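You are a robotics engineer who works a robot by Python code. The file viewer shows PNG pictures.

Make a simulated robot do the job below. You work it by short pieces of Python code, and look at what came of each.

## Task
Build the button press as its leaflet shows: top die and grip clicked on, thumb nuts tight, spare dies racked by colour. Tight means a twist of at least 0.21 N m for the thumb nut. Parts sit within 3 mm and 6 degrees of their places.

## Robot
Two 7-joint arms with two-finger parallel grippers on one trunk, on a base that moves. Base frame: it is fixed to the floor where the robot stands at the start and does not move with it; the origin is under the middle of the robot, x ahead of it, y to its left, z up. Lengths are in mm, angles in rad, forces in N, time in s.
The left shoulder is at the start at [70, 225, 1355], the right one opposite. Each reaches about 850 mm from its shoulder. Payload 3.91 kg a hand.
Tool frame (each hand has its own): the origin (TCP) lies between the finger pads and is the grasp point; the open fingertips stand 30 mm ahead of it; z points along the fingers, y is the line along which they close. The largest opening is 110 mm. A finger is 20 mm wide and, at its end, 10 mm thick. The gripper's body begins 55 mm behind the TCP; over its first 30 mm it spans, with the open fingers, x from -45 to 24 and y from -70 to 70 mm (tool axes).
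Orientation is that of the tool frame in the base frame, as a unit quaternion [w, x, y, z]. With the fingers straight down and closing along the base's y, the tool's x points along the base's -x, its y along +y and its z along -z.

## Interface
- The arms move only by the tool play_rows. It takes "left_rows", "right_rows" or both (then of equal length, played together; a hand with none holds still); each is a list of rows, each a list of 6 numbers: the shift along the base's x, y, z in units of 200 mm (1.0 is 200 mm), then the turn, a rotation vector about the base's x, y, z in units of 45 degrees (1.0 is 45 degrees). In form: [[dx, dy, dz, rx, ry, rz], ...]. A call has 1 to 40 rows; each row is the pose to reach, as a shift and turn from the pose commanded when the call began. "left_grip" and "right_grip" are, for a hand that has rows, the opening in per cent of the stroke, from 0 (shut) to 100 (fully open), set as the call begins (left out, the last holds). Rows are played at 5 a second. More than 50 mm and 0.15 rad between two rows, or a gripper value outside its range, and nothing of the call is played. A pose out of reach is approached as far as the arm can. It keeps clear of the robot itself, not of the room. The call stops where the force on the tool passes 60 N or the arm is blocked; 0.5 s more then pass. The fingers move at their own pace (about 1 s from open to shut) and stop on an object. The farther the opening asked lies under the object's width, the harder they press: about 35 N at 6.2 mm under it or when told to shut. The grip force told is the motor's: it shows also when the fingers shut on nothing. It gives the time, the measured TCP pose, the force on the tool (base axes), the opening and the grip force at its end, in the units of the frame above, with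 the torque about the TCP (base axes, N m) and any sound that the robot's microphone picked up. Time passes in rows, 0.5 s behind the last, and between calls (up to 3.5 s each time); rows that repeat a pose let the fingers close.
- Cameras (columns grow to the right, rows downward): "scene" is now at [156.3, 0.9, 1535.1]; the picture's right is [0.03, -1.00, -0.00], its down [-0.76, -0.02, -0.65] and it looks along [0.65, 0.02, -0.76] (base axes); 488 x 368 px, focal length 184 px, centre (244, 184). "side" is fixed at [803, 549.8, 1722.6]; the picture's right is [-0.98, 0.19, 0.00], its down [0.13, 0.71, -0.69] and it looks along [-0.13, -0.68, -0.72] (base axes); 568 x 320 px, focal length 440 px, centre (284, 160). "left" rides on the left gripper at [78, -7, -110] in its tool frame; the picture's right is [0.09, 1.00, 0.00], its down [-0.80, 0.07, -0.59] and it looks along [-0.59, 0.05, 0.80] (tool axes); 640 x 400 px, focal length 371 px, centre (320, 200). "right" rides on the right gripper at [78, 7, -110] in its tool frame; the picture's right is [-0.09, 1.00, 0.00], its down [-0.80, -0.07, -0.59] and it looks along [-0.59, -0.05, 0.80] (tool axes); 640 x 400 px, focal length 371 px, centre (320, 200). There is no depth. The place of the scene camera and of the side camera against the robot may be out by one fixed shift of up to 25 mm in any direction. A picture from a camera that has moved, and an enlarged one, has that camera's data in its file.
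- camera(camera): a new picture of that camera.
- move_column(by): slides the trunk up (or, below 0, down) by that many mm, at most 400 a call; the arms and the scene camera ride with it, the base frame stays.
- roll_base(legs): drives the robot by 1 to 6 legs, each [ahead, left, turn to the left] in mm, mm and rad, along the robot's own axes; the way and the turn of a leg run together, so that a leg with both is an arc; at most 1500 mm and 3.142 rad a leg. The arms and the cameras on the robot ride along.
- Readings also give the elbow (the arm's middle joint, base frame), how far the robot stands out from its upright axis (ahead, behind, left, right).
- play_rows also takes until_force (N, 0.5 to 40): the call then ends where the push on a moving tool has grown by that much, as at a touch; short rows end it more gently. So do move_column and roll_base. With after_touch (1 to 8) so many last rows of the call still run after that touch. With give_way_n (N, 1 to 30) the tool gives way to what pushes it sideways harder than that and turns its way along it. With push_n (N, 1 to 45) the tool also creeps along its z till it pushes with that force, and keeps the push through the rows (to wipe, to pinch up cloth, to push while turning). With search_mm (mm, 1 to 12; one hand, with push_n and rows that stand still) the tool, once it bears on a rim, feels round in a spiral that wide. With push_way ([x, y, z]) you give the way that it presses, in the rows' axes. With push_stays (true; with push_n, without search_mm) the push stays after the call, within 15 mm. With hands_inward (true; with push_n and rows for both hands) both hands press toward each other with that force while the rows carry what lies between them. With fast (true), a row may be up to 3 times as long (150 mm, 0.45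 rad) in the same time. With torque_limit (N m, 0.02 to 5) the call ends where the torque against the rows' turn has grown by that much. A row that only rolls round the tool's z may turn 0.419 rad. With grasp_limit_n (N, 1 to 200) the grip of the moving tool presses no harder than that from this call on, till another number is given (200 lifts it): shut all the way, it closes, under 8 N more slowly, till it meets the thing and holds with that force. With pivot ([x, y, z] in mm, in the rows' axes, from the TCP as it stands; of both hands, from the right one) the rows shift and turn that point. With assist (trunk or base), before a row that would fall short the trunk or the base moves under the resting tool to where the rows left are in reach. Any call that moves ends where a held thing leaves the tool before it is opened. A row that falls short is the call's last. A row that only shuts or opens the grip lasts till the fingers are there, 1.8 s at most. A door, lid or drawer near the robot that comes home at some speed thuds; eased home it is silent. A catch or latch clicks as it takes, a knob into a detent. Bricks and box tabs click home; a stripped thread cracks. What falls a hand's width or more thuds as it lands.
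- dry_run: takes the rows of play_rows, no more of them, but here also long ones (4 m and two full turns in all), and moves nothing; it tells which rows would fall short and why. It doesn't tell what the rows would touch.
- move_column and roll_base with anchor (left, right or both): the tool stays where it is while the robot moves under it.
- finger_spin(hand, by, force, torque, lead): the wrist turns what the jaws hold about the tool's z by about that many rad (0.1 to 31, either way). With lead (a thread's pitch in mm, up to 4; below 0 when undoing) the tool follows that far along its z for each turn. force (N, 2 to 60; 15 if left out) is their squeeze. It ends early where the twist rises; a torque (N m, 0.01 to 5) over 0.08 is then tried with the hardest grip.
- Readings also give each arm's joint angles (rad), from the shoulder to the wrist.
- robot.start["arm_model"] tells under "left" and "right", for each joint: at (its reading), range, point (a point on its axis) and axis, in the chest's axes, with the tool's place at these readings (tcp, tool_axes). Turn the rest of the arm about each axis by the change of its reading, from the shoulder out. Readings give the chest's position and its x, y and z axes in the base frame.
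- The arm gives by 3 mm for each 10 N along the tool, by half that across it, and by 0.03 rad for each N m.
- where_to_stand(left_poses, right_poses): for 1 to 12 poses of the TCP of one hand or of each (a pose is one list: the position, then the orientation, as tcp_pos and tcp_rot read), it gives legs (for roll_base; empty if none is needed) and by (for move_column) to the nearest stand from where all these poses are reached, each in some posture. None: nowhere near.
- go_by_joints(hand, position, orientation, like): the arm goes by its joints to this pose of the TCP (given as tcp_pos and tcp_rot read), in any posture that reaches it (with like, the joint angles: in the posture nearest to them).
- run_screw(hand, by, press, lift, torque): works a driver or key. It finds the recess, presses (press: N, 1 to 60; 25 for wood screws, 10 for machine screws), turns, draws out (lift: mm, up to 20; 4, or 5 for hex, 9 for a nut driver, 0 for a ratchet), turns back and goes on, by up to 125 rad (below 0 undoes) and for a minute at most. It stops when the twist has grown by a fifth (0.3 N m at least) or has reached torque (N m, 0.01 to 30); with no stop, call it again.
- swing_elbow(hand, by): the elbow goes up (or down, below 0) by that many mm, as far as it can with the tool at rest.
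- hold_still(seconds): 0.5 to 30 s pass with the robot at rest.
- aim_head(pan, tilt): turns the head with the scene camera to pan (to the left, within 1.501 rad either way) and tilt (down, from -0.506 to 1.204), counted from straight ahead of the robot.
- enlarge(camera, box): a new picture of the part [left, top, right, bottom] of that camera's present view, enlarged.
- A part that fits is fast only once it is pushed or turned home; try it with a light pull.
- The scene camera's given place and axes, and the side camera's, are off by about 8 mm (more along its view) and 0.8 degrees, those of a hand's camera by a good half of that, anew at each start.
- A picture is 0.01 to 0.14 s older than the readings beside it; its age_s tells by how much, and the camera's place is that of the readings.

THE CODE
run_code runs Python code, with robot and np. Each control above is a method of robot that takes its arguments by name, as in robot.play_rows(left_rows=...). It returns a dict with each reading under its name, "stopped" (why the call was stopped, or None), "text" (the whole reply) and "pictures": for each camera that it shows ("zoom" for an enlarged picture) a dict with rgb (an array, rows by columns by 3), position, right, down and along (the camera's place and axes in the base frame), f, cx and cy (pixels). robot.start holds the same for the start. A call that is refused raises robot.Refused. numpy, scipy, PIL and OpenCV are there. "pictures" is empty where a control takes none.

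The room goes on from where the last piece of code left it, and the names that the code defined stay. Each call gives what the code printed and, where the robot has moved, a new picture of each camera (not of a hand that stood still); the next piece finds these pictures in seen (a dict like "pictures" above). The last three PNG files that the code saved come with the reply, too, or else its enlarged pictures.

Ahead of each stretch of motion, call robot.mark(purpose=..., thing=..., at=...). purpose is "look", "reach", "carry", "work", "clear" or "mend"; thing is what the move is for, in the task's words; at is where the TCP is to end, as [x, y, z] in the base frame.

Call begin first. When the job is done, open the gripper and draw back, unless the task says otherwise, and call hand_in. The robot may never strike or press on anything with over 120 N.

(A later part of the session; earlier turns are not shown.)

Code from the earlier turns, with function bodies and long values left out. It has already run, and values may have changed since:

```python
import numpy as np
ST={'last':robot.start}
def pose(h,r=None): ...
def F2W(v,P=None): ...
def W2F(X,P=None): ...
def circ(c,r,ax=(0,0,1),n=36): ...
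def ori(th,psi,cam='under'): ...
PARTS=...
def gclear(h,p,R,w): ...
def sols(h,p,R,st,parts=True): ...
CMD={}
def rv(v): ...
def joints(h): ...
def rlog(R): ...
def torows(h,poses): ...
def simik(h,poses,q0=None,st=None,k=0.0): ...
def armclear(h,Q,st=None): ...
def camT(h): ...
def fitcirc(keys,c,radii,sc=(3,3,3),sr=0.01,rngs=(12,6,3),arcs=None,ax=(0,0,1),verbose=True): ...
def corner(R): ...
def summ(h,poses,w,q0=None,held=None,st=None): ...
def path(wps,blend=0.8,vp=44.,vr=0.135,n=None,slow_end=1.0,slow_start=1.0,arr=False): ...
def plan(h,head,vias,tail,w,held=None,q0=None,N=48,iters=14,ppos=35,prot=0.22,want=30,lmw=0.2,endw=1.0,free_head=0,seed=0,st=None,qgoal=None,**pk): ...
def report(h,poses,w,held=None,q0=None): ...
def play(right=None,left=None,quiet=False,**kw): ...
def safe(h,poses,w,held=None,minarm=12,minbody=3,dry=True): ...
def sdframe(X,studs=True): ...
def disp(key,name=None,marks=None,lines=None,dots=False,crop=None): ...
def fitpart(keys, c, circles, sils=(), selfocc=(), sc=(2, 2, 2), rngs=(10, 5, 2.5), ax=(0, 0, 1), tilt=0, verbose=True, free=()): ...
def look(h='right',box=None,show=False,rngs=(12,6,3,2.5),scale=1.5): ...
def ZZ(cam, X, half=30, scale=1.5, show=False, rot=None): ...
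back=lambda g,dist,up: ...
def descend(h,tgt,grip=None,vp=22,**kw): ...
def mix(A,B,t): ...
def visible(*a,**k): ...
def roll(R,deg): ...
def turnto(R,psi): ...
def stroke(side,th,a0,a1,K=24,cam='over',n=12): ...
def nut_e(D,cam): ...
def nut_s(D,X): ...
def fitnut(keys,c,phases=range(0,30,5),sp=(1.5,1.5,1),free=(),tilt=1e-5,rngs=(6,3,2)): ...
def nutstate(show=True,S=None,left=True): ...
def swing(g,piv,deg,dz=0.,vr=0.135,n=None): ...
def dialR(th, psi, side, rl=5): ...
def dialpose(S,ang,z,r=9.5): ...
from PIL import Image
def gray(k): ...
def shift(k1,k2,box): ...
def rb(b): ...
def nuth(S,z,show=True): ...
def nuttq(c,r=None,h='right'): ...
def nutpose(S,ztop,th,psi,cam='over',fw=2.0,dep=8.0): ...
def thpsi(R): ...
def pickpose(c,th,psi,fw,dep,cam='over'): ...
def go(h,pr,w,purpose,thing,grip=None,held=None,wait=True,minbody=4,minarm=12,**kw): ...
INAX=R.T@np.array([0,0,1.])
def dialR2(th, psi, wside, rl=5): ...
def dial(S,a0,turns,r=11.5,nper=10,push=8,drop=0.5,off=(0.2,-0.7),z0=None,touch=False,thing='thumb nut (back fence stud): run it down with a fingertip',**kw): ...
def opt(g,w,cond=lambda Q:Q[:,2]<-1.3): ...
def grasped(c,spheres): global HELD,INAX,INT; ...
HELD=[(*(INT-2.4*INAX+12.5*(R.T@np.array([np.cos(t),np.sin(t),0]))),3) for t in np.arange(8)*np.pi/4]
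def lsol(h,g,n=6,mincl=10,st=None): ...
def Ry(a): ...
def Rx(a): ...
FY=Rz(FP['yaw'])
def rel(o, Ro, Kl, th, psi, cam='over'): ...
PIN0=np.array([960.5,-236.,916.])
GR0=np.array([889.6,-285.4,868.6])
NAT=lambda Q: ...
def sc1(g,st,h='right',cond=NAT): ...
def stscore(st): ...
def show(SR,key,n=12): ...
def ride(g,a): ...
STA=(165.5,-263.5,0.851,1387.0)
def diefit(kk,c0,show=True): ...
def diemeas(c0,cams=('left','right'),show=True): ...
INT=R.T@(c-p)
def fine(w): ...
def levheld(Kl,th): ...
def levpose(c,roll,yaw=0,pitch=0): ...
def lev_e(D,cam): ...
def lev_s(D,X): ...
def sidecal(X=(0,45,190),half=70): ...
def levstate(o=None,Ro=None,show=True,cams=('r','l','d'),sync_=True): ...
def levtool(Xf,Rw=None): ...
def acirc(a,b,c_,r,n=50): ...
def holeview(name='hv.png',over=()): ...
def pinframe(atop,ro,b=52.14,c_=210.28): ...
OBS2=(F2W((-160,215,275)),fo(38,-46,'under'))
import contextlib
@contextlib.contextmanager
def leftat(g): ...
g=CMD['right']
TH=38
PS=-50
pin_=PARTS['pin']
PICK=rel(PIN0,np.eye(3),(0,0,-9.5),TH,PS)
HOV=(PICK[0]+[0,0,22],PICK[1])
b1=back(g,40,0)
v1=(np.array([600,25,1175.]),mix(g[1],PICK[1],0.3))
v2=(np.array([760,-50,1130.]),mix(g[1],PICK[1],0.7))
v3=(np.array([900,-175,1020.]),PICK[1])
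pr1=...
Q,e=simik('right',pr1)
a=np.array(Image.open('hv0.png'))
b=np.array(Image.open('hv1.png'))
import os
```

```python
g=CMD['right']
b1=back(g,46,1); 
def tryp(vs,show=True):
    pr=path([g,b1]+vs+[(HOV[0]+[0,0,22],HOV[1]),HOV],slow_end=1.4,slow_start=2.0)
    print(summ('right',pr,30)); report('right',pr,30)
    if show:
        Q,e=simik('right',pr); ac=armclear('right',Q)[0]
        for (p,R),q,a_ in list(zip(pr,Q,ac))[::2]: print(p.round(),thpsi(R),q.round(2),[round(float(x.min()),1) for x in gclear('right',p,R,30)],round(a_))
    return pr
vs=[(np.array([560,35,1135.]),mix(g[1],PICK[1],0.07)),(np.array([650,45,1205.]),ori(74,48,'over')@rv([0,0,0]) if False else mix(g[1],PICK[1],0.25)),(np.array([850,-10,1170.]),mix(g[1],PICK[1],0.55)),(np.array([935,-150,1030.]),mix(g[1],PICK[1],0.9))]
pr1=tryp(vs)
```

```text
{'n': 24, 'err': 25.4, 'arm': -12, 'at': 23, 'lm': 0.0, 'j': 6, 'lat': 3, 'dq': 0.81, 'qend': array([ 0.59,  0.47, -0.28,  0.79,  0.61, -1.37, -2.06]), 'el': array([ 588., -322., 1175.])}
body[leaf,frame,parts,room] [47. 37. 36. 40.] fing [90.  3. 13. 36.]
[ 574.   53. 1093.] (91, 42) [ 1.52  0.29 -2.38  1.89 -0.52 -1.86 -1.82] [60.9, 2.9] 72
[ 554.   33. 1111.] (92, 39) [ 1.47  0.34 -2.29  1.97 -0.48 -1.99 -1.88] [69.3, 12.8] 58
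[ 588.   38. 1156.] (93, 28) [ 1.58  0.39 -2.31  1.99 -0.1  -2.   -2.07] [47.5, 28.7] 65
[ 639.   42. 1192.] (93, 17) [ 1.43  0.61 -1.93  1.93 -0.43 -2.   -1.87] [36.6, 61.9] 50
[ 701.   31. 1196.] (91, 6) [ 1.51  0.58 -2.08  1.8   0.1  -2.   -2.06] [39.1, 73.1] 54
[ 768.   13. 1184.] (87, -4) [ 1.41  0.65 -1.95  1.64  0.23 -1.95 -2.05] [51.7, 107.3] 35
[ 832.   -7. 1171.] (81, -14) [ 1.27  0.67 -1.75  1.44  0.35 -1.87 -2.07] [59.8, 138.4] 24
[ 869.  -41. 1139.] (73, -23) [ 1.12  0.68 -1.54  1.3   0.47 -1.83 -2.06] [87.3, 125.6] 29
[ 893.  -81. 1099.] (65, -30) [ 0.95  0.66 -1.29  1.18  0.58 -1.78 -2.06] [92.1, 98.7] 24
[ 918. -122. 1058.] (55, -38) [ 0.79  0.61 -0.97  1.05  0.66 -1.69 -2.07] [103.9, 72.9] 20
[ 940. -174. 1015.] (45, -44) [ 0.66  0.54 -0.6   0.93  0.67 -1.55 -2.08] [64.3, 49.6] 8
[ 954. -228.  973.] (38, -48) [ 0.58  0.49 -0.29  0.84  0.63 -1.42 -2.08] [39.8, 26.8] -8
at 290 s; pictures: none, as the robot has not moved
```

```python
V=ST['vias']; print([(v[0].round(),thpsi(v[1])) for v in V])
v0=(np.array([560,35,1135.]),mix(g[1],V[0][1],0.25))
vs=[v0,(np.array([655,50,1210.]),V[0][1]),(np.array([890,-10,1170.]),V[1][1]),(np.array([940,-125,1040.]),V[2][1])]
pr1=plan('right',[g,b1],vs,[(HOV[0]+[0,0,22],HOV[1]),HOV],30,iters=16,ppos=12,prot=0.15,lmw=0.12,slow_end=1.4,slow_start=2.0)
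report('right',pr1,30)
Q,e=simik('right',pr1); ac=armclear('right',Q)[0]
for (p,R),q,a_ in list(zip(pr1,Q,ac))[::2]: print(p.round(),thpsi(R),q.round(2),[round(float(x.min()),1) for x in gclear('right',p,R,30)],round(a_))
qh=Q[-1]
```

```text
[(array([ 642.,   74., 1242.]), (71, 55)), (array([ 942.,   -4., 1185.]), (61, 17)), (array([ 951., -122., 1037.]), (54, -31))]
cost 16.9 {'n': 29, 'err': 0.0, 'arm': 45, 'at': 26, 'lm': 0.09, 'j': 6, 'lat': 1, 'dq': 0.22, 'qend': array([ 1.14,  0.61, -1.44,  0.43, -1.16, -0.69, -0.09]), 'el': array([ 652., -287., 1285.])}
body[leaf,frame,parts,room] [61. 68. 36. 40.] fing [90.  3. 13. 36.]
[ 574.   53. 1093.] (91, 42) [ 1.52  0.29 -2.38  1.89 -0.52 -1.86 -1.82] [60.9, 2.9] 72
[ 554.   34. 1104.] (87, 44) [ 1.54  0.35 -2.35  2.03 -0.52 -1.86 -1.85] [72.8, 14.0] 65
[ 576.   43. 1143.] (75, 50) [ 1.79  0.52 -2.32  2.19 -0.57 -1.48 -1.79] [77.9, 11.6] 80
[ 619.   65. 1198.] (67, 52) [ 1.84  0.77 -2.07  2.18 -0.7  -1.11 -1.75] [82.5, 60.8] 86
[ 678.   65. 1224.] (62, 47) [ 1.83  0.86 -1.91  2.07 -0.88 -0.91 -1.55] [99.7, 107.3] 82
[ 745.   43. 1212.] (59, 36) [ 1.78  0.88 -1.87  1.93 -1.   -0.89 -1.35] [79.4, 125.8] 73
[ 811.   20. 1198.] (55, 25) [ 1.74  0.87 -1.84  1.73 -1.09 -0.83 -1.2 ] [77.4, 146.3] 51
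[ 872.   -3. 1183.] (52, 13) [ 1.69  0.83 -1.81  1.5  -1.14 -0.78 -1.07] [102.7, 119.7] 84
[ 896.  -25. 1153.] (53, 4) [ 1.6   0.79 -1.79  1.37 -1.18 -0.84 -0.83] [111.9, 97.3] 79
[ 910.  -47. 1121.] (54, -5) [ 1.51  0.74 -1.75  1.24 -1.22 -0.91 -0.57] [112.2, 87.2] 71
[ 923.  -68. 1089.] (55, -13) [ 1.41  0.67 -1.7   1.07 -1.24 -0.95 -0.35] [104.0, 75.1] 59
[ 936.  -94. 1057.] (53, -22) [ 1.33  0.61 -1.64  0.87 -1.24 -0.95 -0.18] [101.4, 57.1] 64
[ 945. -148. 1023.] (47, -33) [ 1.25  0.63 -1.55  0.74 -1.25 -0.88 -0.07] [73.0, 45.6] 58
[ 952. -210.  989.] (40, -45) [ 1.19  0.67 -1.46  0.59 -1.24 -0.76 -0.03] [46.8, 37.8] 45
[ 954. -228.  958.] (38, -48) [ 1.14  0.61 -1.44  0.43 -1.16 -0.69 -0.09] [35.6, 13.3] 56
at 290 s; pictures: none, as the robot has not moved
```

```python
r=go('right',pr1,30,'reach','pin',minbody=4)
holeview('hv.png')
k=ZZ('right',PIN0,22,1); disp(k,lines=[circ(PIN0,9)])
```

```text
body[leaf,frame,parts,room] [61. 68. 36. 40.] fing [90.  3. 13. 36.]
right 29 rows, dt 6.9 pos [ 953.8 -226.4  957.7] err [ 0.11  1.49 -0.6 ] [-0.14 -0.05  0.16]  F [0.2 1.  0.3] M [-0.04, 0.02, 0.02] w 29.3 gf 0.0 
  q [ 1.1   0.65 -1.33  0.5  -1.16 -0.79 -0.1 ] elbow [653.0, -303.1, 1287.0] armclear [42.]
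  posture off plan by 0.11
at 297 s; pictures: scene, right, side, hv.png, r376.png
```

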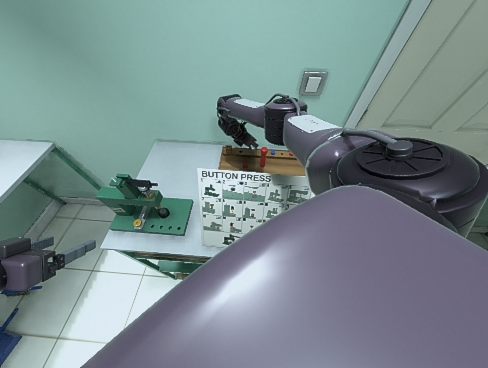

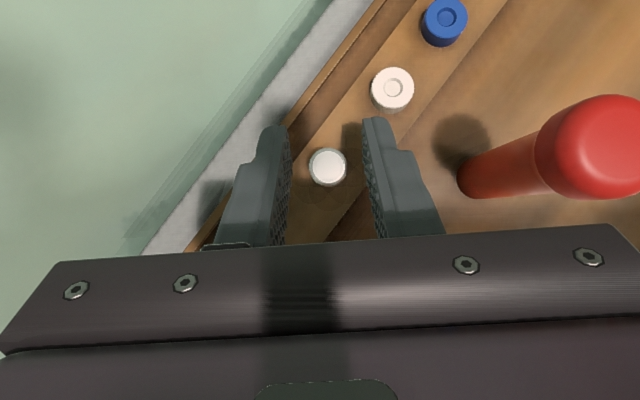

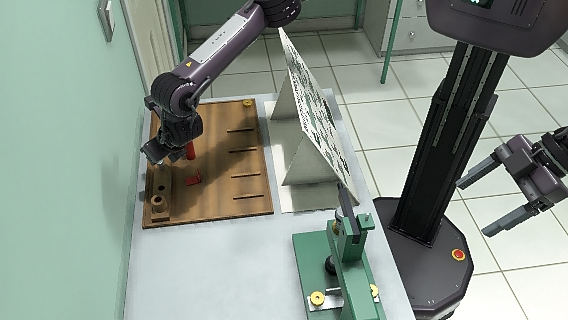

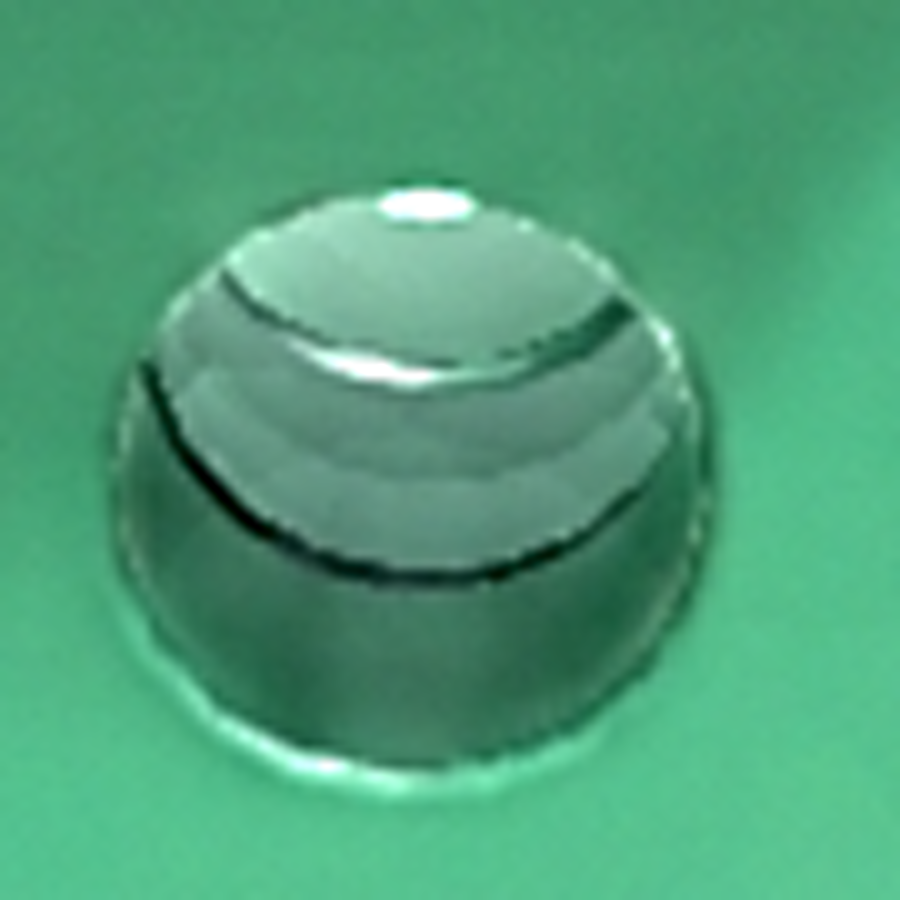

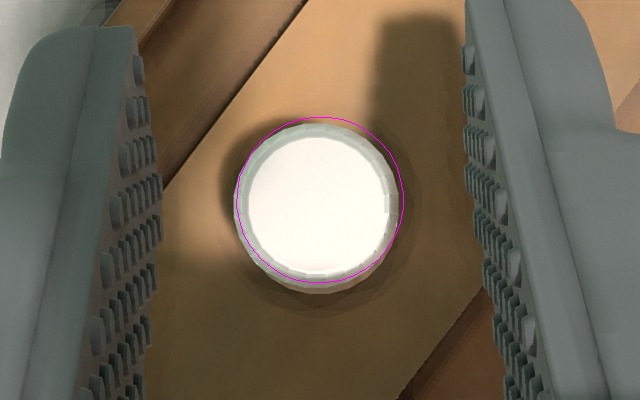

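```python
x=fitcirc(k,PIN0,[7.4,8.9],sc=(3,3,0.01),sr=0.3,rngs=(16,8,4,3)); print(x)
disp(k,lines=[circ(x[:3],r) for r in x[3:]]); PINM=x[:3].copy(); kpin=k
kw_=ZZ('right',np.r_[PARTS['white'][:2],897],20,1); xw=fitcirc(kw_,np.r_[PARTS['white'][:2],897],[11],sc=(3,3,0.01),sr=0.3,rngs=(24,12,6,3)); print('white',xw,PARTS['white'])
kb_=ZZ('right',np.r_[PARTS['blue'][:2],897],20,1)
kg_=ZZ('right',np.r_[GR0[:2],950],55,1.5); disp(kg_,lines=[circ(np.r_[GR0[:2],982],14),circ(np.r_[GR0[:2],869],12.5)])
kd=ZZ('side',PIN0,50,2); disp(kd,lines=[circ(PINM,9),circ(PINM-[0,0,11],9)])
```

```text
fit: pts 144 strong 144 inl 78 rms px 0.65
[ 960.19 -235.17  916.      7.61    9.12]
  fit: pts 72 strong 72 inl 71 rms px 0.22
white [ 958.99 -289.5   897.     10.86] [958.7615787137472, -289.90796915106637, 11, 883.8, 897]
at 297 s; pictures: r376.png, r379.png, d380.png
```

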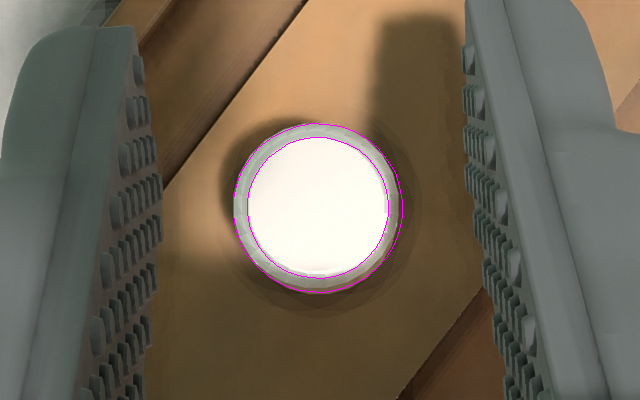

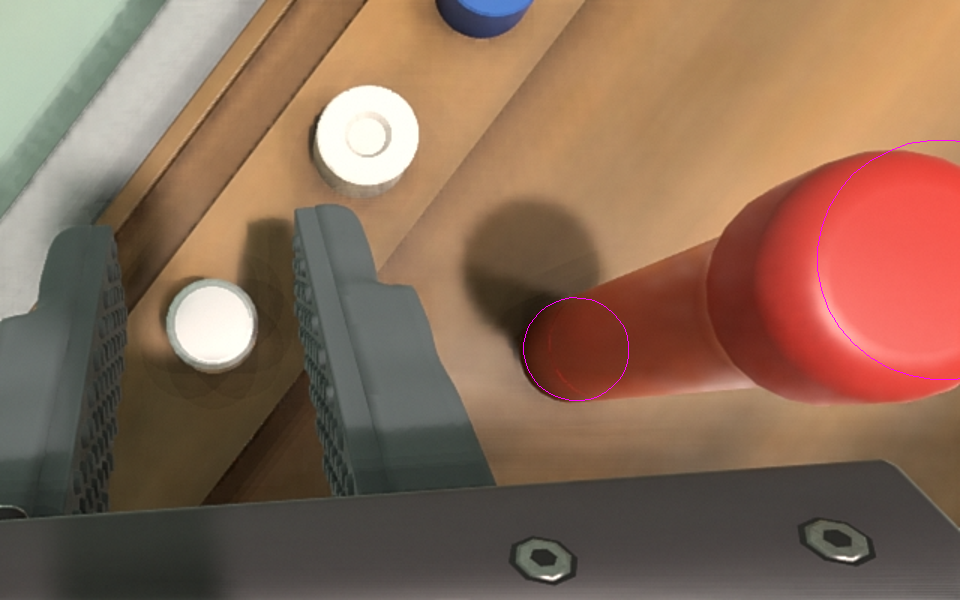

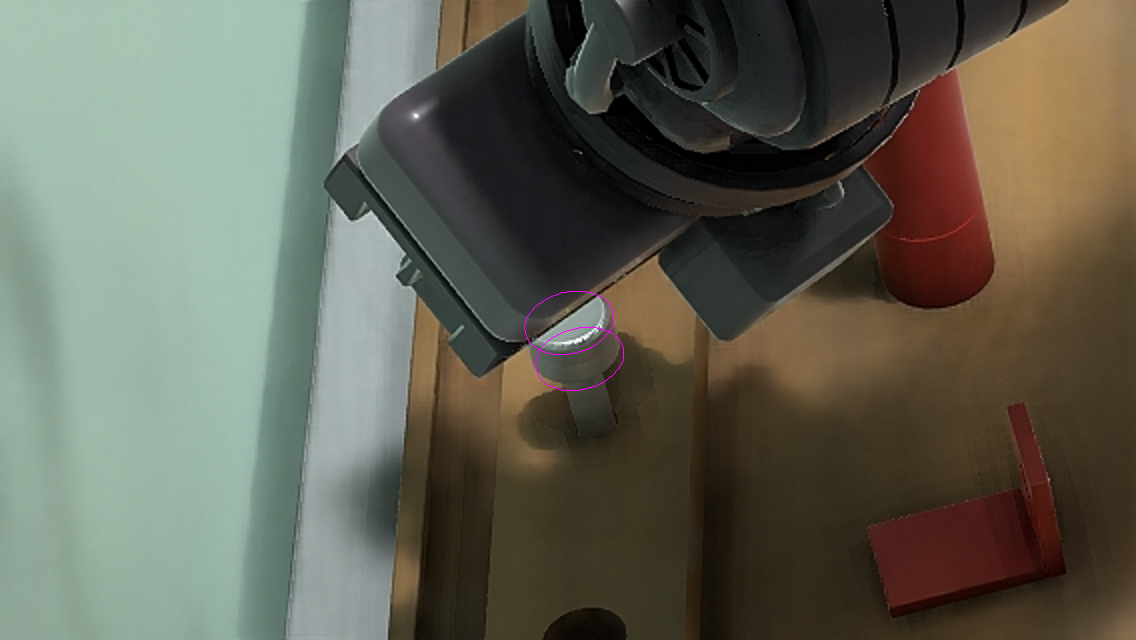

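```python
PICK=rel(PINM,np.eye(3),(0,0,-9.5),TH,PS)
qp=simik('right',path([CMD['right'],PICK]))[0][-1]
pin_=PARTS.pop('pin')
INTp=PICK[1].T@(PINM-PICK[0]); AXp=PICK[1].T@np.array([0,0,1.]); HP=[(*(INTp-d*AXp),r) for d,r in [(5,10),(18,5),(30,5),(43,5)]]
RO=24
PL=lambda atop,ro=RO: rel(*pinframe(atop,ro),(0,0,-9.5),TH,180)
up=(PICK[0]+[0,0,40],PICK[1]); hov=PL(-72); pre=PL(-100)
print(hov[0],thpsi(hov[1]),np.degrees(np.linalg.norm(rlog(hov[1]@PICK[1].T))), np.degrees(rlog(hov[1]@PICK[1].T)))
with leftat(OBS2):
    print(gclear('right',*PL(-28.5),18))
    for frac in [(0.2,0.5,0.8)]:
        vs=[(np.array([900,-120,1080.]),mix(PICK[1],hov[1],frac[0])),(np.array([720,60,1240.]),mix(PICK[1],hov[1],frac[1])),(np.array([500,130,1200.]),mix(PICK[1],hov[1],frac[2]))]
        pr2=plan('right',[PICK,up],vs,[(pre[0]+[0,0,15],pre[1]),hov],18,held=HP,q0=qp,iters=22,ppos=25,prot=0.25,lmw=0.12,slow_end=1.4,slow_start=1.6)
        report('right',pr2,18,HP)
        Q,e=simik('right',pr2,qp); ac=armclear('right',Q)[0]
        for (p,R),q,a_ in list(zip(pr2,Q,ac))[::2]: print(p.round(),thpsi(R),q.round(2),[round(float(x.min()),1) for x in gclear('right',p,R,18)],round(a_))
```

```text
[ 509.9   154.88 1103.33] (56, 18) 162.78118500678437 [ 113.07  -27.73 -113.78]
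(array([ 85.16,  56.64, 350.78, 229.56]), array([120.43,   1.71, 331.81, 208.13]))
cost 26.9 {'n': 31, 'err': 0.0, 'arm': 36, 'at': 1, 'lm': 0.08, 'j': 6, 'lat': 28, 'dq': 0.29, 'qend': array([ 1.01,  0.13, -1.55,  1.52,  0.34, -1.88,  2.04]), 'el': array([ 562., -182., 1228.])}
body[leaf,frame,parts,room] [58. 91. 30. 40.] fing [94. 34. 35. 41.] held [128.   7.  -4.  12.]
[ 953. -227.  949.] (38, -48) [ 1.1   0.6  -1.33  0.4  -1.1  -0.77 -0.17] [29.8, 35.0] 55
[ 947. -217.  997.] (35, -38) [ 1.12  0.84 -1.31  0.84 -1.24 -0.76  0.03] [50.9, 46.9] 49
[ 933. -196. 1044.] (32, -10) [ 1.09  1.09 -1.24  1.26 -1.16 -0.68  0.1 ] [72.8, 60.5] 57
[ 914. -169. 1090.] (35, 16) [ 1.06  1.28 -1.18  1.55 -0.99 -0.56  0.13] [97.6, 80.0] 52
[ 867. -113. 1131.] (38, 30) [ 1.06  1.28 -1.11  1.73 -1.01 -0.57  0.44] [130.7, 128.7] 53
[ 815.  -54. 1167.] (42, 38) [ 1.09  1.2  -1.05  1.84 -1.08 -0.64  0.8 ] [90.2, 135.7] 57
[ 763.    6. 1202.] (48, 43) [ 1.12  1.05 -1.01  1.91 -1.15 -0.76  1.14] [73.2, 116.6] 43
[ 713.   61. 1233.] (54, 46) [ 1.15  0.87 -0.99  1.93 -1.2  -0.92  1.46] [58.1, 141.5] 53
[ 675.   93. 1239.] (60, 49) [ 1.1   0.8  -1.01  1.97 -1.04 -1.07  1.61] [85.3, 116.3] 47
[ 640.  118. 1238.] (67, 51) [ 1.11  0.77 -1.17  2.01 -0.65 -1.19  1.62] [104.1, 92.8] 44
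[ 605.  143. 1237.] (73, 50) [ 1.31  0.7  -1.54  2.   -0.19 -1.3   1.7 ] [99.5, 84.2] 53
[ 570.  167. 1235.] (79, 48) [ 1.49  0.51 -1.85  1.92  0.11 -1.44  1.91] [97.4, 79.5] 47
[ 537.  174. 1208.] (77, 40) [ 1.38  0.34 -1.81  1.81  0.2  -1.64  2.02] [92.0, 53.3] 54
[ 512.  166. 1167.] (68, 30) [ 1.2   0.22 -1.68  1.7   0.25 -1.81  2.02] [83.9, 39.1] 57
[ 488.  157. 1126.] (58, 20) [ 1.05  0.1  -1.58  1.57  0.32 -1.92  2.04] [64.0, 53.1] 68
[ 510.  155. 1103.] (56, 18) [ 1.01  0.13 -1.55  1.52  0.34 -1.88  2.04] [67.5, 34.3] 61
at 297 s; pictures: none, as the robot has not moved
```

```python
VP=ST['vias']
d=pose('right')[0]-CMD['right'][0]; print(d)
tgt=(PICK[0]-[0,0.6,0],PICK[1])
robot.mark(purpose='reach',thing='pin',at=tgt[0].tolist())
r=descend('right',tgt,vp=14)
print('K',pose('right')[0]+pose('right')[1]@corner(PICK[1])-PINM)
k=ZZ('right',PINM,22,1); x=fitcirc(k,PINM,[7.6,9.1],sc=(3,3,0.01),sr=0.3,rngs=(16,8,4,3)); print(x,(x[:3]-pose('right')[0])@pose('right')[1],INTp)
disp(k,lines=[circ(x[:3],r) for r in x[3:]])
```

```text
[ 0.1   1.34 -0.54]
right 4 rows, dt 1.3 pos [ 952.  -226.6  936. ] err [-1.39  1.05 -0.3 ] [-0.23  0.    0.13]  F [-0.5 -0.2  0.2] M [0.02, 0.02, -0.01] w 29.3 gf 0.0 
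  q [ 1.07  0.6  -1.33  0.41 -1.07 -0.77 -0.16] elbow [647.6, -291.0, 1278.4] armclear [55.]
K [-1.37  0.35 -9.76]
  fit: pts 144 strong 128 inl 117 rms px 0.33
[ 960.35 -236.39  916.      7.98    8.89] [-2.25 -0.13 23.68] [-4.15  0.   22.51]
at 299 s; pictures: scene, right, side, r381.png
```

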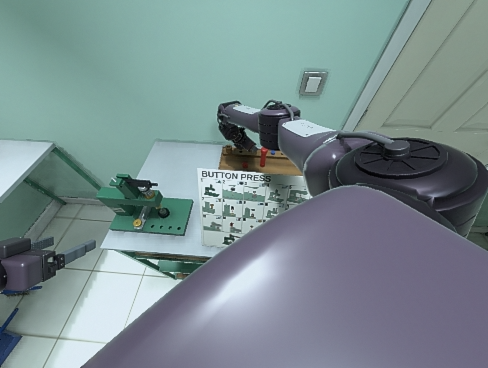

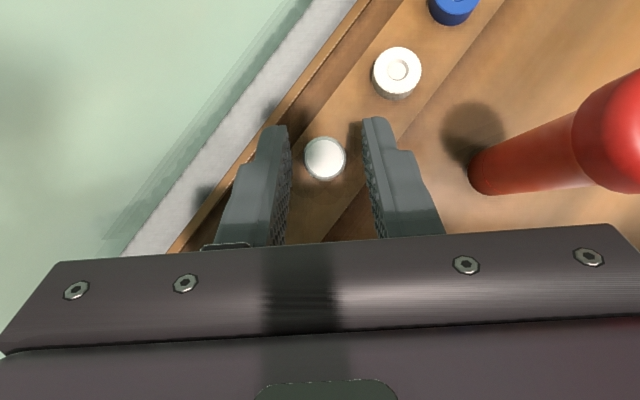

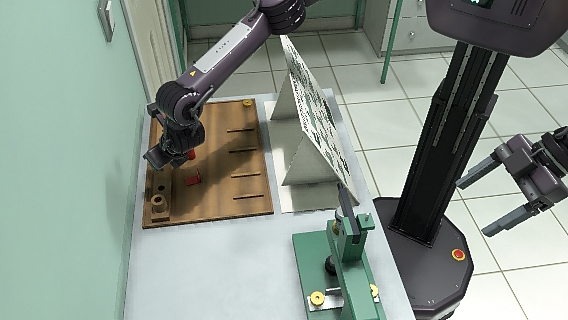

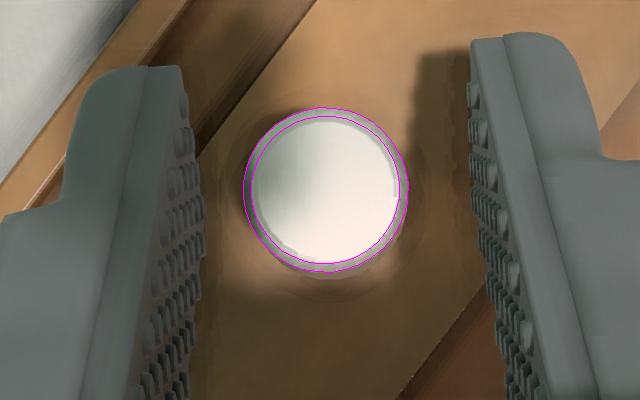

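```python
hd=np.array([np.cos(np.radians(PS)),np.sin(np.radians(PS)),0])
tgt=(CMD['right'][0]+2.4*hd,CMD['right'][1])
r=play(right=[tgt],quiet=True)
r=play(right=[CMD['right']],right_grip=0)
k=ZZ('right',PINM,22,1); x=fitcirc(k,PINM,[7.6,9.1],sc=(3,3,0.01),sr=0.3,rngs=(16,8,4,3)); print(x,(x[:3]-pose('right')[0])@pose('right')[1],INTp)
disp(k,lines=[circ(x[:3],r) for r in x[3:]])
```

```text
right 1 rows, dt 0.9 pos [ 953.2 -228.7  934.8] err [-1.44  0.65 -1.35] [-0.24 -0.37  0.12]  F [ 1.1 -0.3  0.5] M [0.01, 0.01, -0.02] w 16.2 gf 35.1 
  q [ 1.07  0.6  -1.33  0.4  -1.07 -0.77 -0.16] elbow [647.6, -291.0, 1278.4] armclear [54.]
  >> None ['left_mean force: [0.41, 0.27, 0.12]', 'right_mean force: [0.11, -0.23, 0.22]']
  fit: pts 144 strong 133 inl 103 rms px 0.46
[ 959.   -235.65  916.      8.03    8.93] [-4.61  0.08 20.35] [-4.15  0.   22.51]
at 300 s; pictures: scene, right, side, r382.png
```

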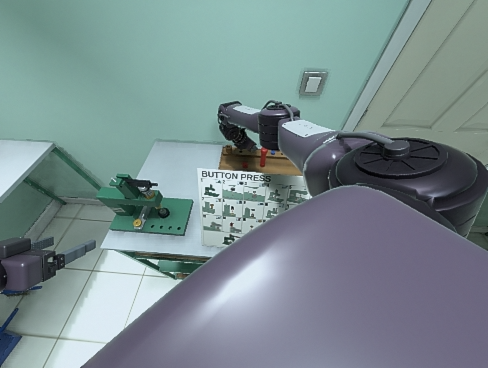

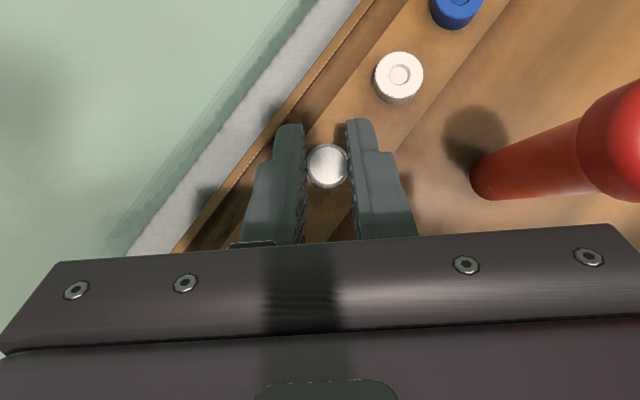

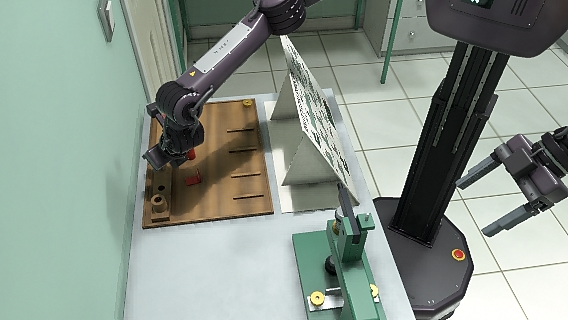

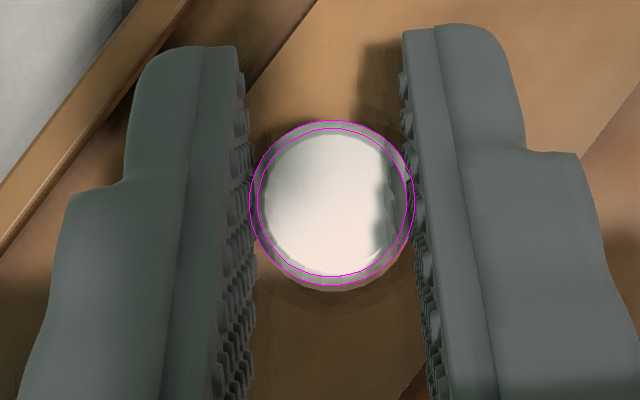

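```python
Rg=grasped(x[:3],[(5,10),(18,5),(30,5),(43,5)]); print(INAX)
def pinpose(atop,ro=RO,b=52.14,c_=210.28):
    o,Ro=pinframe(atop,ro,b,c_); R=Ro@ori(TH,180,'over')
    # align the held axis with the frame's -a
    v=R@INAX; t=Ro[:,2]; R=rv(np.cross(v,t))@R
    return (o-R@INT,R)
g=CMD['right']; up=(g[0]+[0,0,48],g[1]); hov=pinpose(-71); pre=pinpose(-92)
with leftat(OBS2):
    pr2=plan('right',[g,up],VP,[(pre[0]+[0,0,15],pre[1]),hov],18,held=HELD,iters=14,ppos=15,prot=0.15,lmw=0.13,slow_end=1.6,slow_start=2.2)
    report('right',pr2[3:],18,HELD)
    Q,e=simik('right',pr2); ac=armclear('right',Q)[0]
    for i,((p,R),q,a_) in enumerate(list(zip(pr2,Q,ac))):
        if i<5 or i>len(pr2)-6: print(p.round(),thpsi(R),q.round(2),round(a_),'tip',(p+R@(INT-47*INAX)).round(1),W2F(p+R@(INT-47*INAX)).round(1))
n=len(pr2)
pl=path([CMD['left'],(F2W((-205,150,285)),mix(CMD['left'][1],OBS2[1],0.5)),OBS2],vp=20,vr=0.08); print(len(pl),n)
ST['other']='right'; print(summ('left',pl,88)); report('left',pl,88); ST['other']='left'
```

```text
INT [-6.24  0.   20.54]
[ 0.62  0.   -0.79]
cost 24.6 {'n': 31, 'err': 0.0, 'arm': 43, 'at': 21, 'lm': 0.1, 'j': 6, 'lat': 28, 'dq': 0.26, 'qend': array([ 0.95,  0.14, -1.44,  1.53,  0.05, -1.86,  2.24]), 'el': array([ 557., -190., 1216.])}
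body[leaf,frame,parts,room] [62. 92. 79. 52.] fing [94. 34. 54. 47.] held [132.   6.  65.  64.]
[ 954. -229.  945.] (38, -48) [ 1.09  0.6  -1.33  0.38 -1.08 -0.76 -0.18] 56 tip [ 959.5 -235.2  877.9] [ 367.7 -329.9   -5.4]
[ 954. -229.  963.] (38, -48) [ 1.12  0.65 -1.33  0.47 -1.15 -0.78 -0.13] 45 tip [ 959.5 -235.2  895.8] [ 367.7 -329.9   12.4]
[ 952. -226.  989.] (37, -45) [ 1.14  0.75 -1.32  0.65 -1.24 -0.79 -0.03] 43 tip [ 958.1 -229.9  922.1] [ 366.1 -324.7   38.7]
[ 946. -218. 1018.] (34, -36) [ 1.14  0.89 -1.28  0.92 -1.29 -0.78  0.07] 54 tip [ 953.8 -214.9  950.6] [ 361.5 -309.8   67.2]
[ 939. -208. 1049.] (33, -23) [ 1.13  1.02 -1.23  1.15 -1.28 -0.74  0.13] 59 tip [ 948.3 -196.8  983.3] [ 355.5 -291.8   99.9]
[ 514.  168. 1159.] (67, 26) [ 1.11  0.18 -1.55  1.64 -0.07 -1.85  2.19] 57 tip [ 579.1  182.1 1166.3] [-23.9  76.9 282.9]
[ 503.  163. 1140.] (62, 22) [ 1.04  0.14 -1.5   1.6  -0.02 -1.88  2.21] 60 tip [ 570.2  171.3 1140.7] [-32.4  65.9 257.3]
[ 495.  158. 1123.] (58, 19) [ 0.98  0.11 -1.46  1.56  0.02 -1.9   2.23] 64 tip [ 562.2  162.1 1118.4] [-40.2  56.5 235.1]
[ 501.  156. 1108.] (56, 18) [ 0.95  0.12 -1.44  1.54  0.04 -1.89  2.24] 62 tip [ 568.3  157.6 1100.8] [-34.   52.1 217.4]
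[ 511.  156. 1101.] (56, 18) [ 0.95  0.14 -1.44  1.53  0.05 -1.86  2.24] 58 tip [ 578.3  157.3 1093.7] [-24.   52.1 210.3]
12 31
{'n': 12, 'err': 0.0, 'arm': 307, 'at': 0, 'lm': 0.28, 'j': 3, 'lat': 11, 'dq': 0.13, 'qend': array([ 1.85,  0.52, -2.28,  1.04, -0.66,  1.05,  0.81]), 'el': array([ 111.,  222., 1449.])}
body[leaf,frame,parts,room] [287. 216. 516. 328.] fing [256. 151. 442. 264.]
at 300 s; pictures: none, as the robot has not moved
```

```python
INT=np.array([-4.6,0,20.35]); HELD=[(*(INT-d*INAX),r) for d,r in [(5,10),(18,5),(30,5),(43,5)]]
hov=pinpose(-71); pre=pinpose(-102); V=ST['vias']; V[2]=(V[2][0]+[-18,0,0],V[2][1])
with leftat(OBS2):
    pr2=path([g,up]+V+[(pre[0]+[0,0,14],pre[1]),hov],slow_end=2.0,slow_start=2.2)
    s=safe('right',pr2[2:],18,HELD,dry=False); print(s)
    for (p,R) in pr2[-8:]: print(W2F(p+R@(INT-47*INAX)).round(1),(sdframe((p+R@(INT-43*INAX))[None])-4).round(1))
    assert s['lm']>0.05
    n=len(pr2); PLf=[CMD['left']]*0+pl+[pl[-1]]*(n-len(pl))
    t=robot.dry_run(right_rows=torows('right',pr2),left_rows=torows('left',PLf))['text']; print(t[:300]); assert 'short' not in t
robot.mark(purpose='carry',thing='pin',at=hov[0].tolist())
r=play(right=pr2,left=PLf)
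```

```text
body[leaf,frame,parts,room] [61. 92. 56. 42.] fing [92. 33. 47. 41.] held [124.   6.  38.  53.]
{'n': 30, 'err': 0.0, 'arm': 39, 'at': 19, 'lm': 0.09, 'j': 6, 'lat': 27, 'dq': 0.26, 'qend': array([ 0.93,  0.14, -1.39,  1.53, -0.07, -1.86,  2.31]), 'el': array([ 556., -192., 1212.])}
[-24.2 101.4 339.9] [91.]
[-29.1  91.4 315.8] [66.5]
[-34.7  80.8 291.2] [43.3]
[-41.2  70.1 266.2] [26.9]
[-47.8  60.3 243.2] [18.5]
[-49.4  53.  224.1] [19.8]
[-32.8  52.1 214.3] [11.4]
[-24.   52.1 210.3] [6.7]
left hand would fall short: row 1, 2, 3, 4, 5 (row 1: joint 4 at its end (1 is at the shoulder); short by 67.0 mm and 0.332 rad; another posture of the arm reaches the last pose; with assist the robot looks for a place from which the rows are in reach)
right hand would fall short: row 26, 27, 28, 29
Traceback (most recent call last):
  File "code223", line 9, in <module>
    t=robot.dry_run(right_rows=torows('right',pr2),left_rows=torows('left',PLf))['text']; print(t[:300]); assert 'short' not in t
                                                                                                                 ^^^^^^^^^^^^^^^^
AssertionError
at 300 s; pictures: scene, side
```

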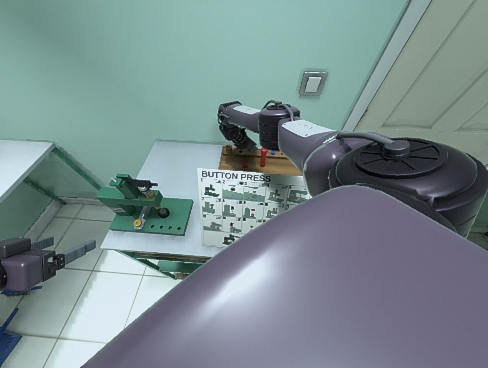

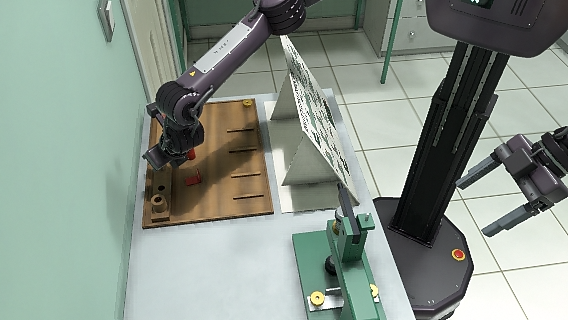

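```python
print(CMD['left'][0],pose('left')[0])
t=robot.dry_run(right_rows=torows('right',pr2),left_rows=torows('left',PLf))['text']; print(t)
```

```text
[ 386.23  171.73 1151.94] [ 388.1  170.7 1152.6]
every row is in reach
at 300 s; pictures: scene, side
```

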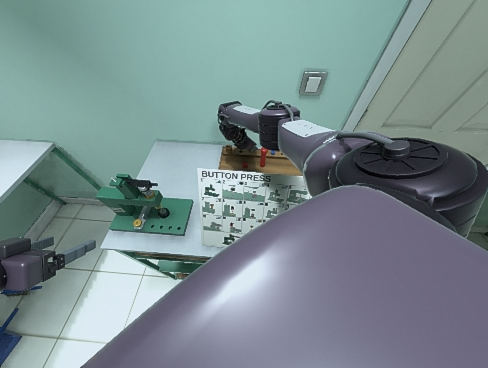

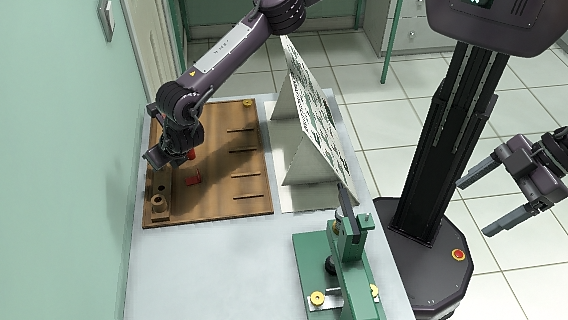

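```python
pc,Rc=camT('left'); C=OBS2[0]+OBS2[1]@pc; v=(F2W((-17.3,52.14,210.3))-C)@(OBS2[1]@Rc); print(W2F(C),v[:2]/v[2]*371+[320,200],v[2])
robot.mark(purpose='carry',thing='pin',at=hov[0].tolist())
r=play(right=pr2,left=PLf)
```

```text
[-254.47  303.04  313.84] [297.49 191.84] 359.69656609552993
right 32 rows, dt 7.7 pos [ 513.2  157.8 1101.3] err [ 0.83  2.32 -0.52] [-0.33  0.22  0.13]  F [0.4 0.  0. ] M [0.0, 0.04, 0.03] w 16.2 gf 34.7 
  q [ 0.91  0.13 -1.35  1.54 -0.18 -1.87  2.39] elbow [553.6, -193.5, 1211.0] armclear [-43.]
left 32 rows, dt 7.7 pos [ 448.6  323.2 1159.4] err [ 1.84 -0.62  1.02] [-0.17 -0.18  0.02]  F [ 0.5 -0.9  0.4] M [0.0, 0.0, 0.0] w 88.1 gf 0.0 
  q [ 1.87  0.55 -2.27  1.1  -0.65  1.02  0.82] elbow [104.8, 223.2, 1454.0] armclear [-91.]
at 308 s; pictures: scene, right, left, side
```

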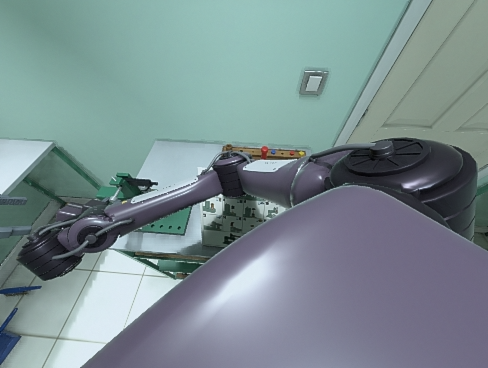

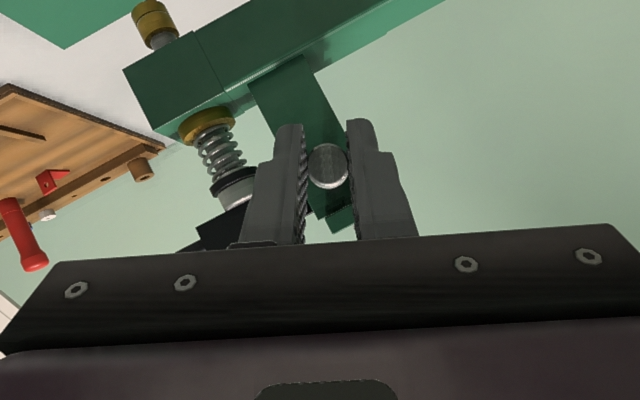

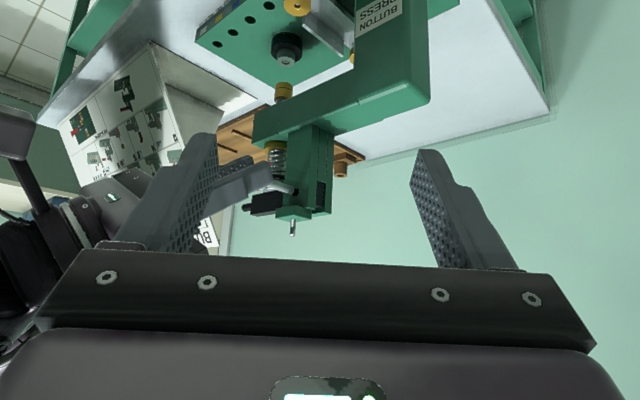

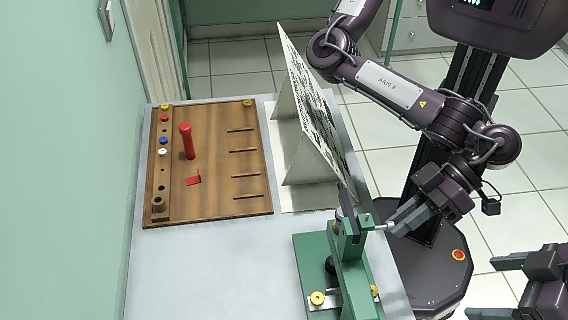

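```python
print(armclear('right',joints('right'))[0])
kr=look('right',box=[0,0,640,260],show=True); kl=look('left',box=[150,0,500,250],show=True); sidecal()
p,R=pose('right'); c0=p+R@INT; print(W2F(c0),(R@INAX)@FY)
```

```text
[58.35]
  fit: pts 99 strong 93 inl 86 rms px 0.29
   ('right', 103) [-0.89  0.59 -0.67] [-0.03 -0.05 -0.03]
sync right [-0.71 -0.44  0.25] [-0.35  0.21 -0.03]
  fit: pts 275 strong 266 inl 257 rms px 0.39
   ('left', 103) [ 0.29 -0.06  0.95] [-0.1   0.04 -0.05]
sync left [ 2.44 -1.21  0.25] [-0.24 -0.22  0.09]
  fit: pts 173 strong 170 inl 166 rms px 0.48
   ('side', 0) [ 0.3  -0.19 -0.27] [ 0.03 -0.03 -0.02]
[-70.27  54.48 209.66] [-1. -0.  0.]
at 308 s; pictures: r383.png, l384.png
```

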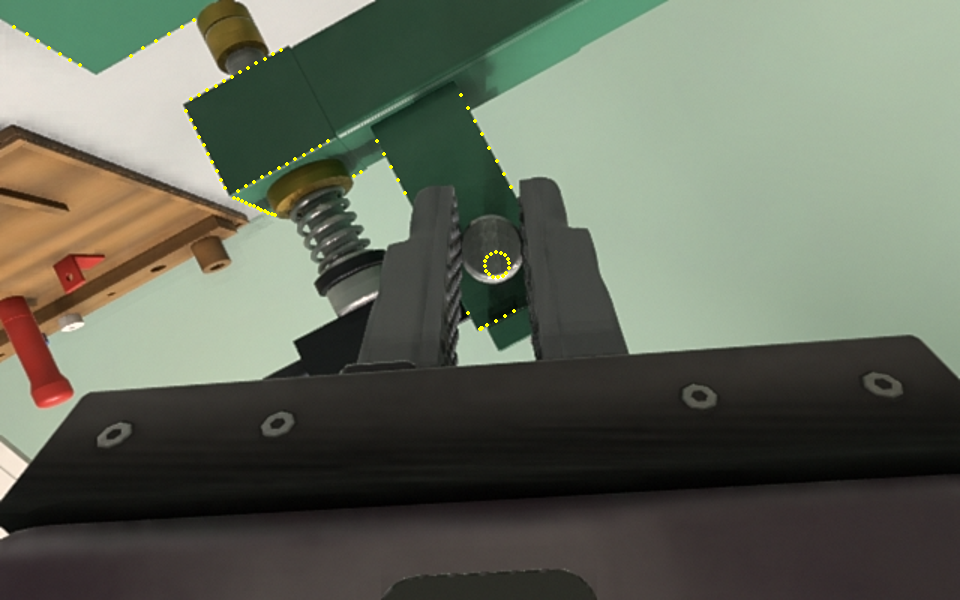

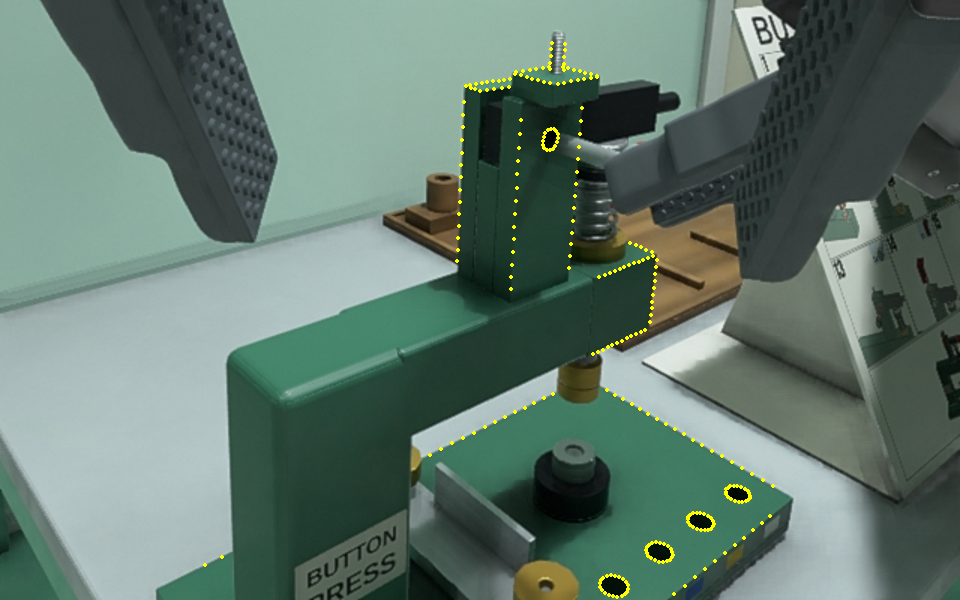

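```python
def pinmeas(c0,ax,L=47,show=True,half=32):
    mid=c0-ax*30
    k1=ZZ('right',c0,16,1); k2=ZZ('left',mid,half,1.5); k3=ZZ('side',mid,half,1.5)
    return [k1,k2,k3]
ax=R@INAX; ks=pinmeas(c0,ax)
def pinlines(c,ax,L=47):
    e1=np.cross(ax,[0,0,1.]); e1/=np.linalg.norm(e1); e2=np.cross(ax,e1); t=np.linspace(0,2*np.pi,50)[:,None]
    C=lambda d,r:c-d*ax+r*(np.cos(t)*e1+np.sin(t)*e2)
    return [C(0,7.6),C(1.5,9),C(11,9),C(11,4),C(L,4),acirc_(F2W((-17.3,52.14,210.28)),4.56)]
def acirc_(c,r):
    t=np.linspace(0,2*np.pi,50)[:,None]; return c+r*(np.cos(t)*FY[:,1]+np.sin(t)*FY[:,2])
for kk in ks: disp(kk,lines=pinlines(c0,ax))
```

```text
at 308 s; pictures: r386.png, l387.png, d388.png
```

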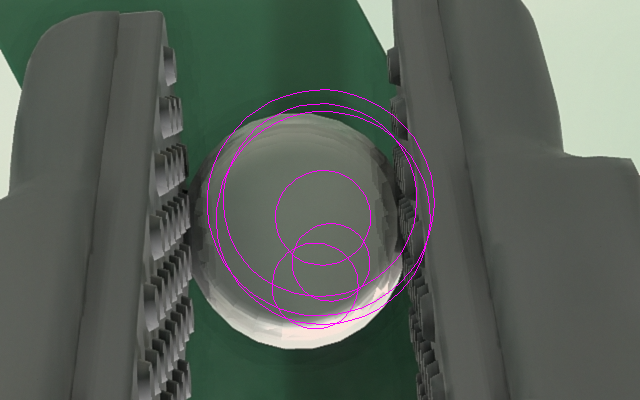

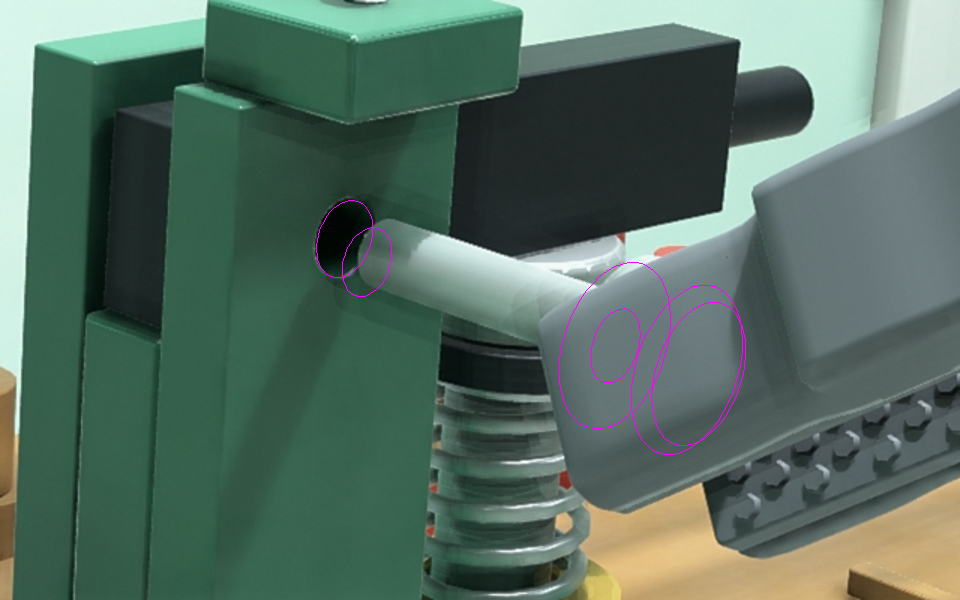

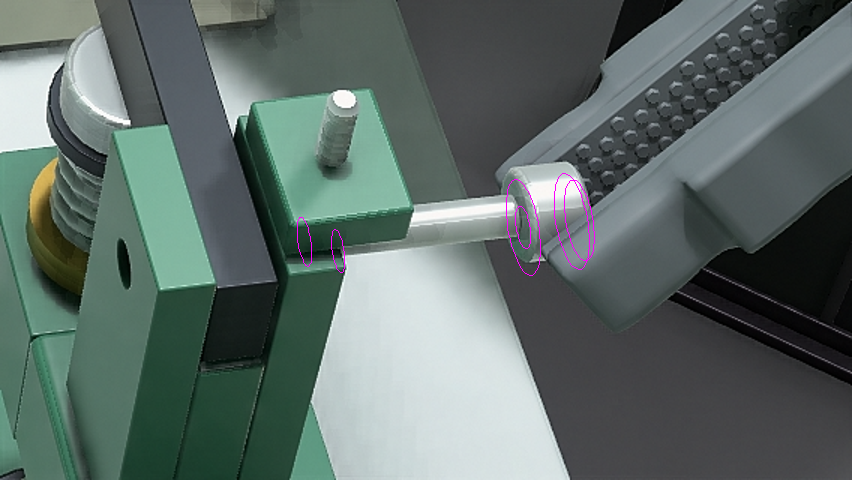

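```python
cg=F2W((-70.3,52.5,210.5))
PC=[(-1.0,9),(-10.2,9)]; PSIL=[(4,-45,-12),(9,-10,-1.5)]; POCC=[(9,-11,0),(4,-47,-11)]
c=fitpart(ks,cg,PC,sils=PSIL,selfocc=POCC,rngs=(20,10,5,3),ax=ax,tilt=0.05,sc=(3,3,3)); A=ST['axis']
print('head',W2F(c),'tip',W2F(c-47*A),'axis deg',np.degrees(A@FY)[1:])
for kk in ks: disp(kk,dots=True,lines=pinlines(c,A)[-2:])
```

```text
fit: pts 154 strong 149 inl 68 rms px 0.54
head [-69.81  51.69 210.49] tip [-22.82  51.34 209.74] axis deg [0.42 0.91]
at 308 s; pictures: r386.png, l387.png, d388.png
```

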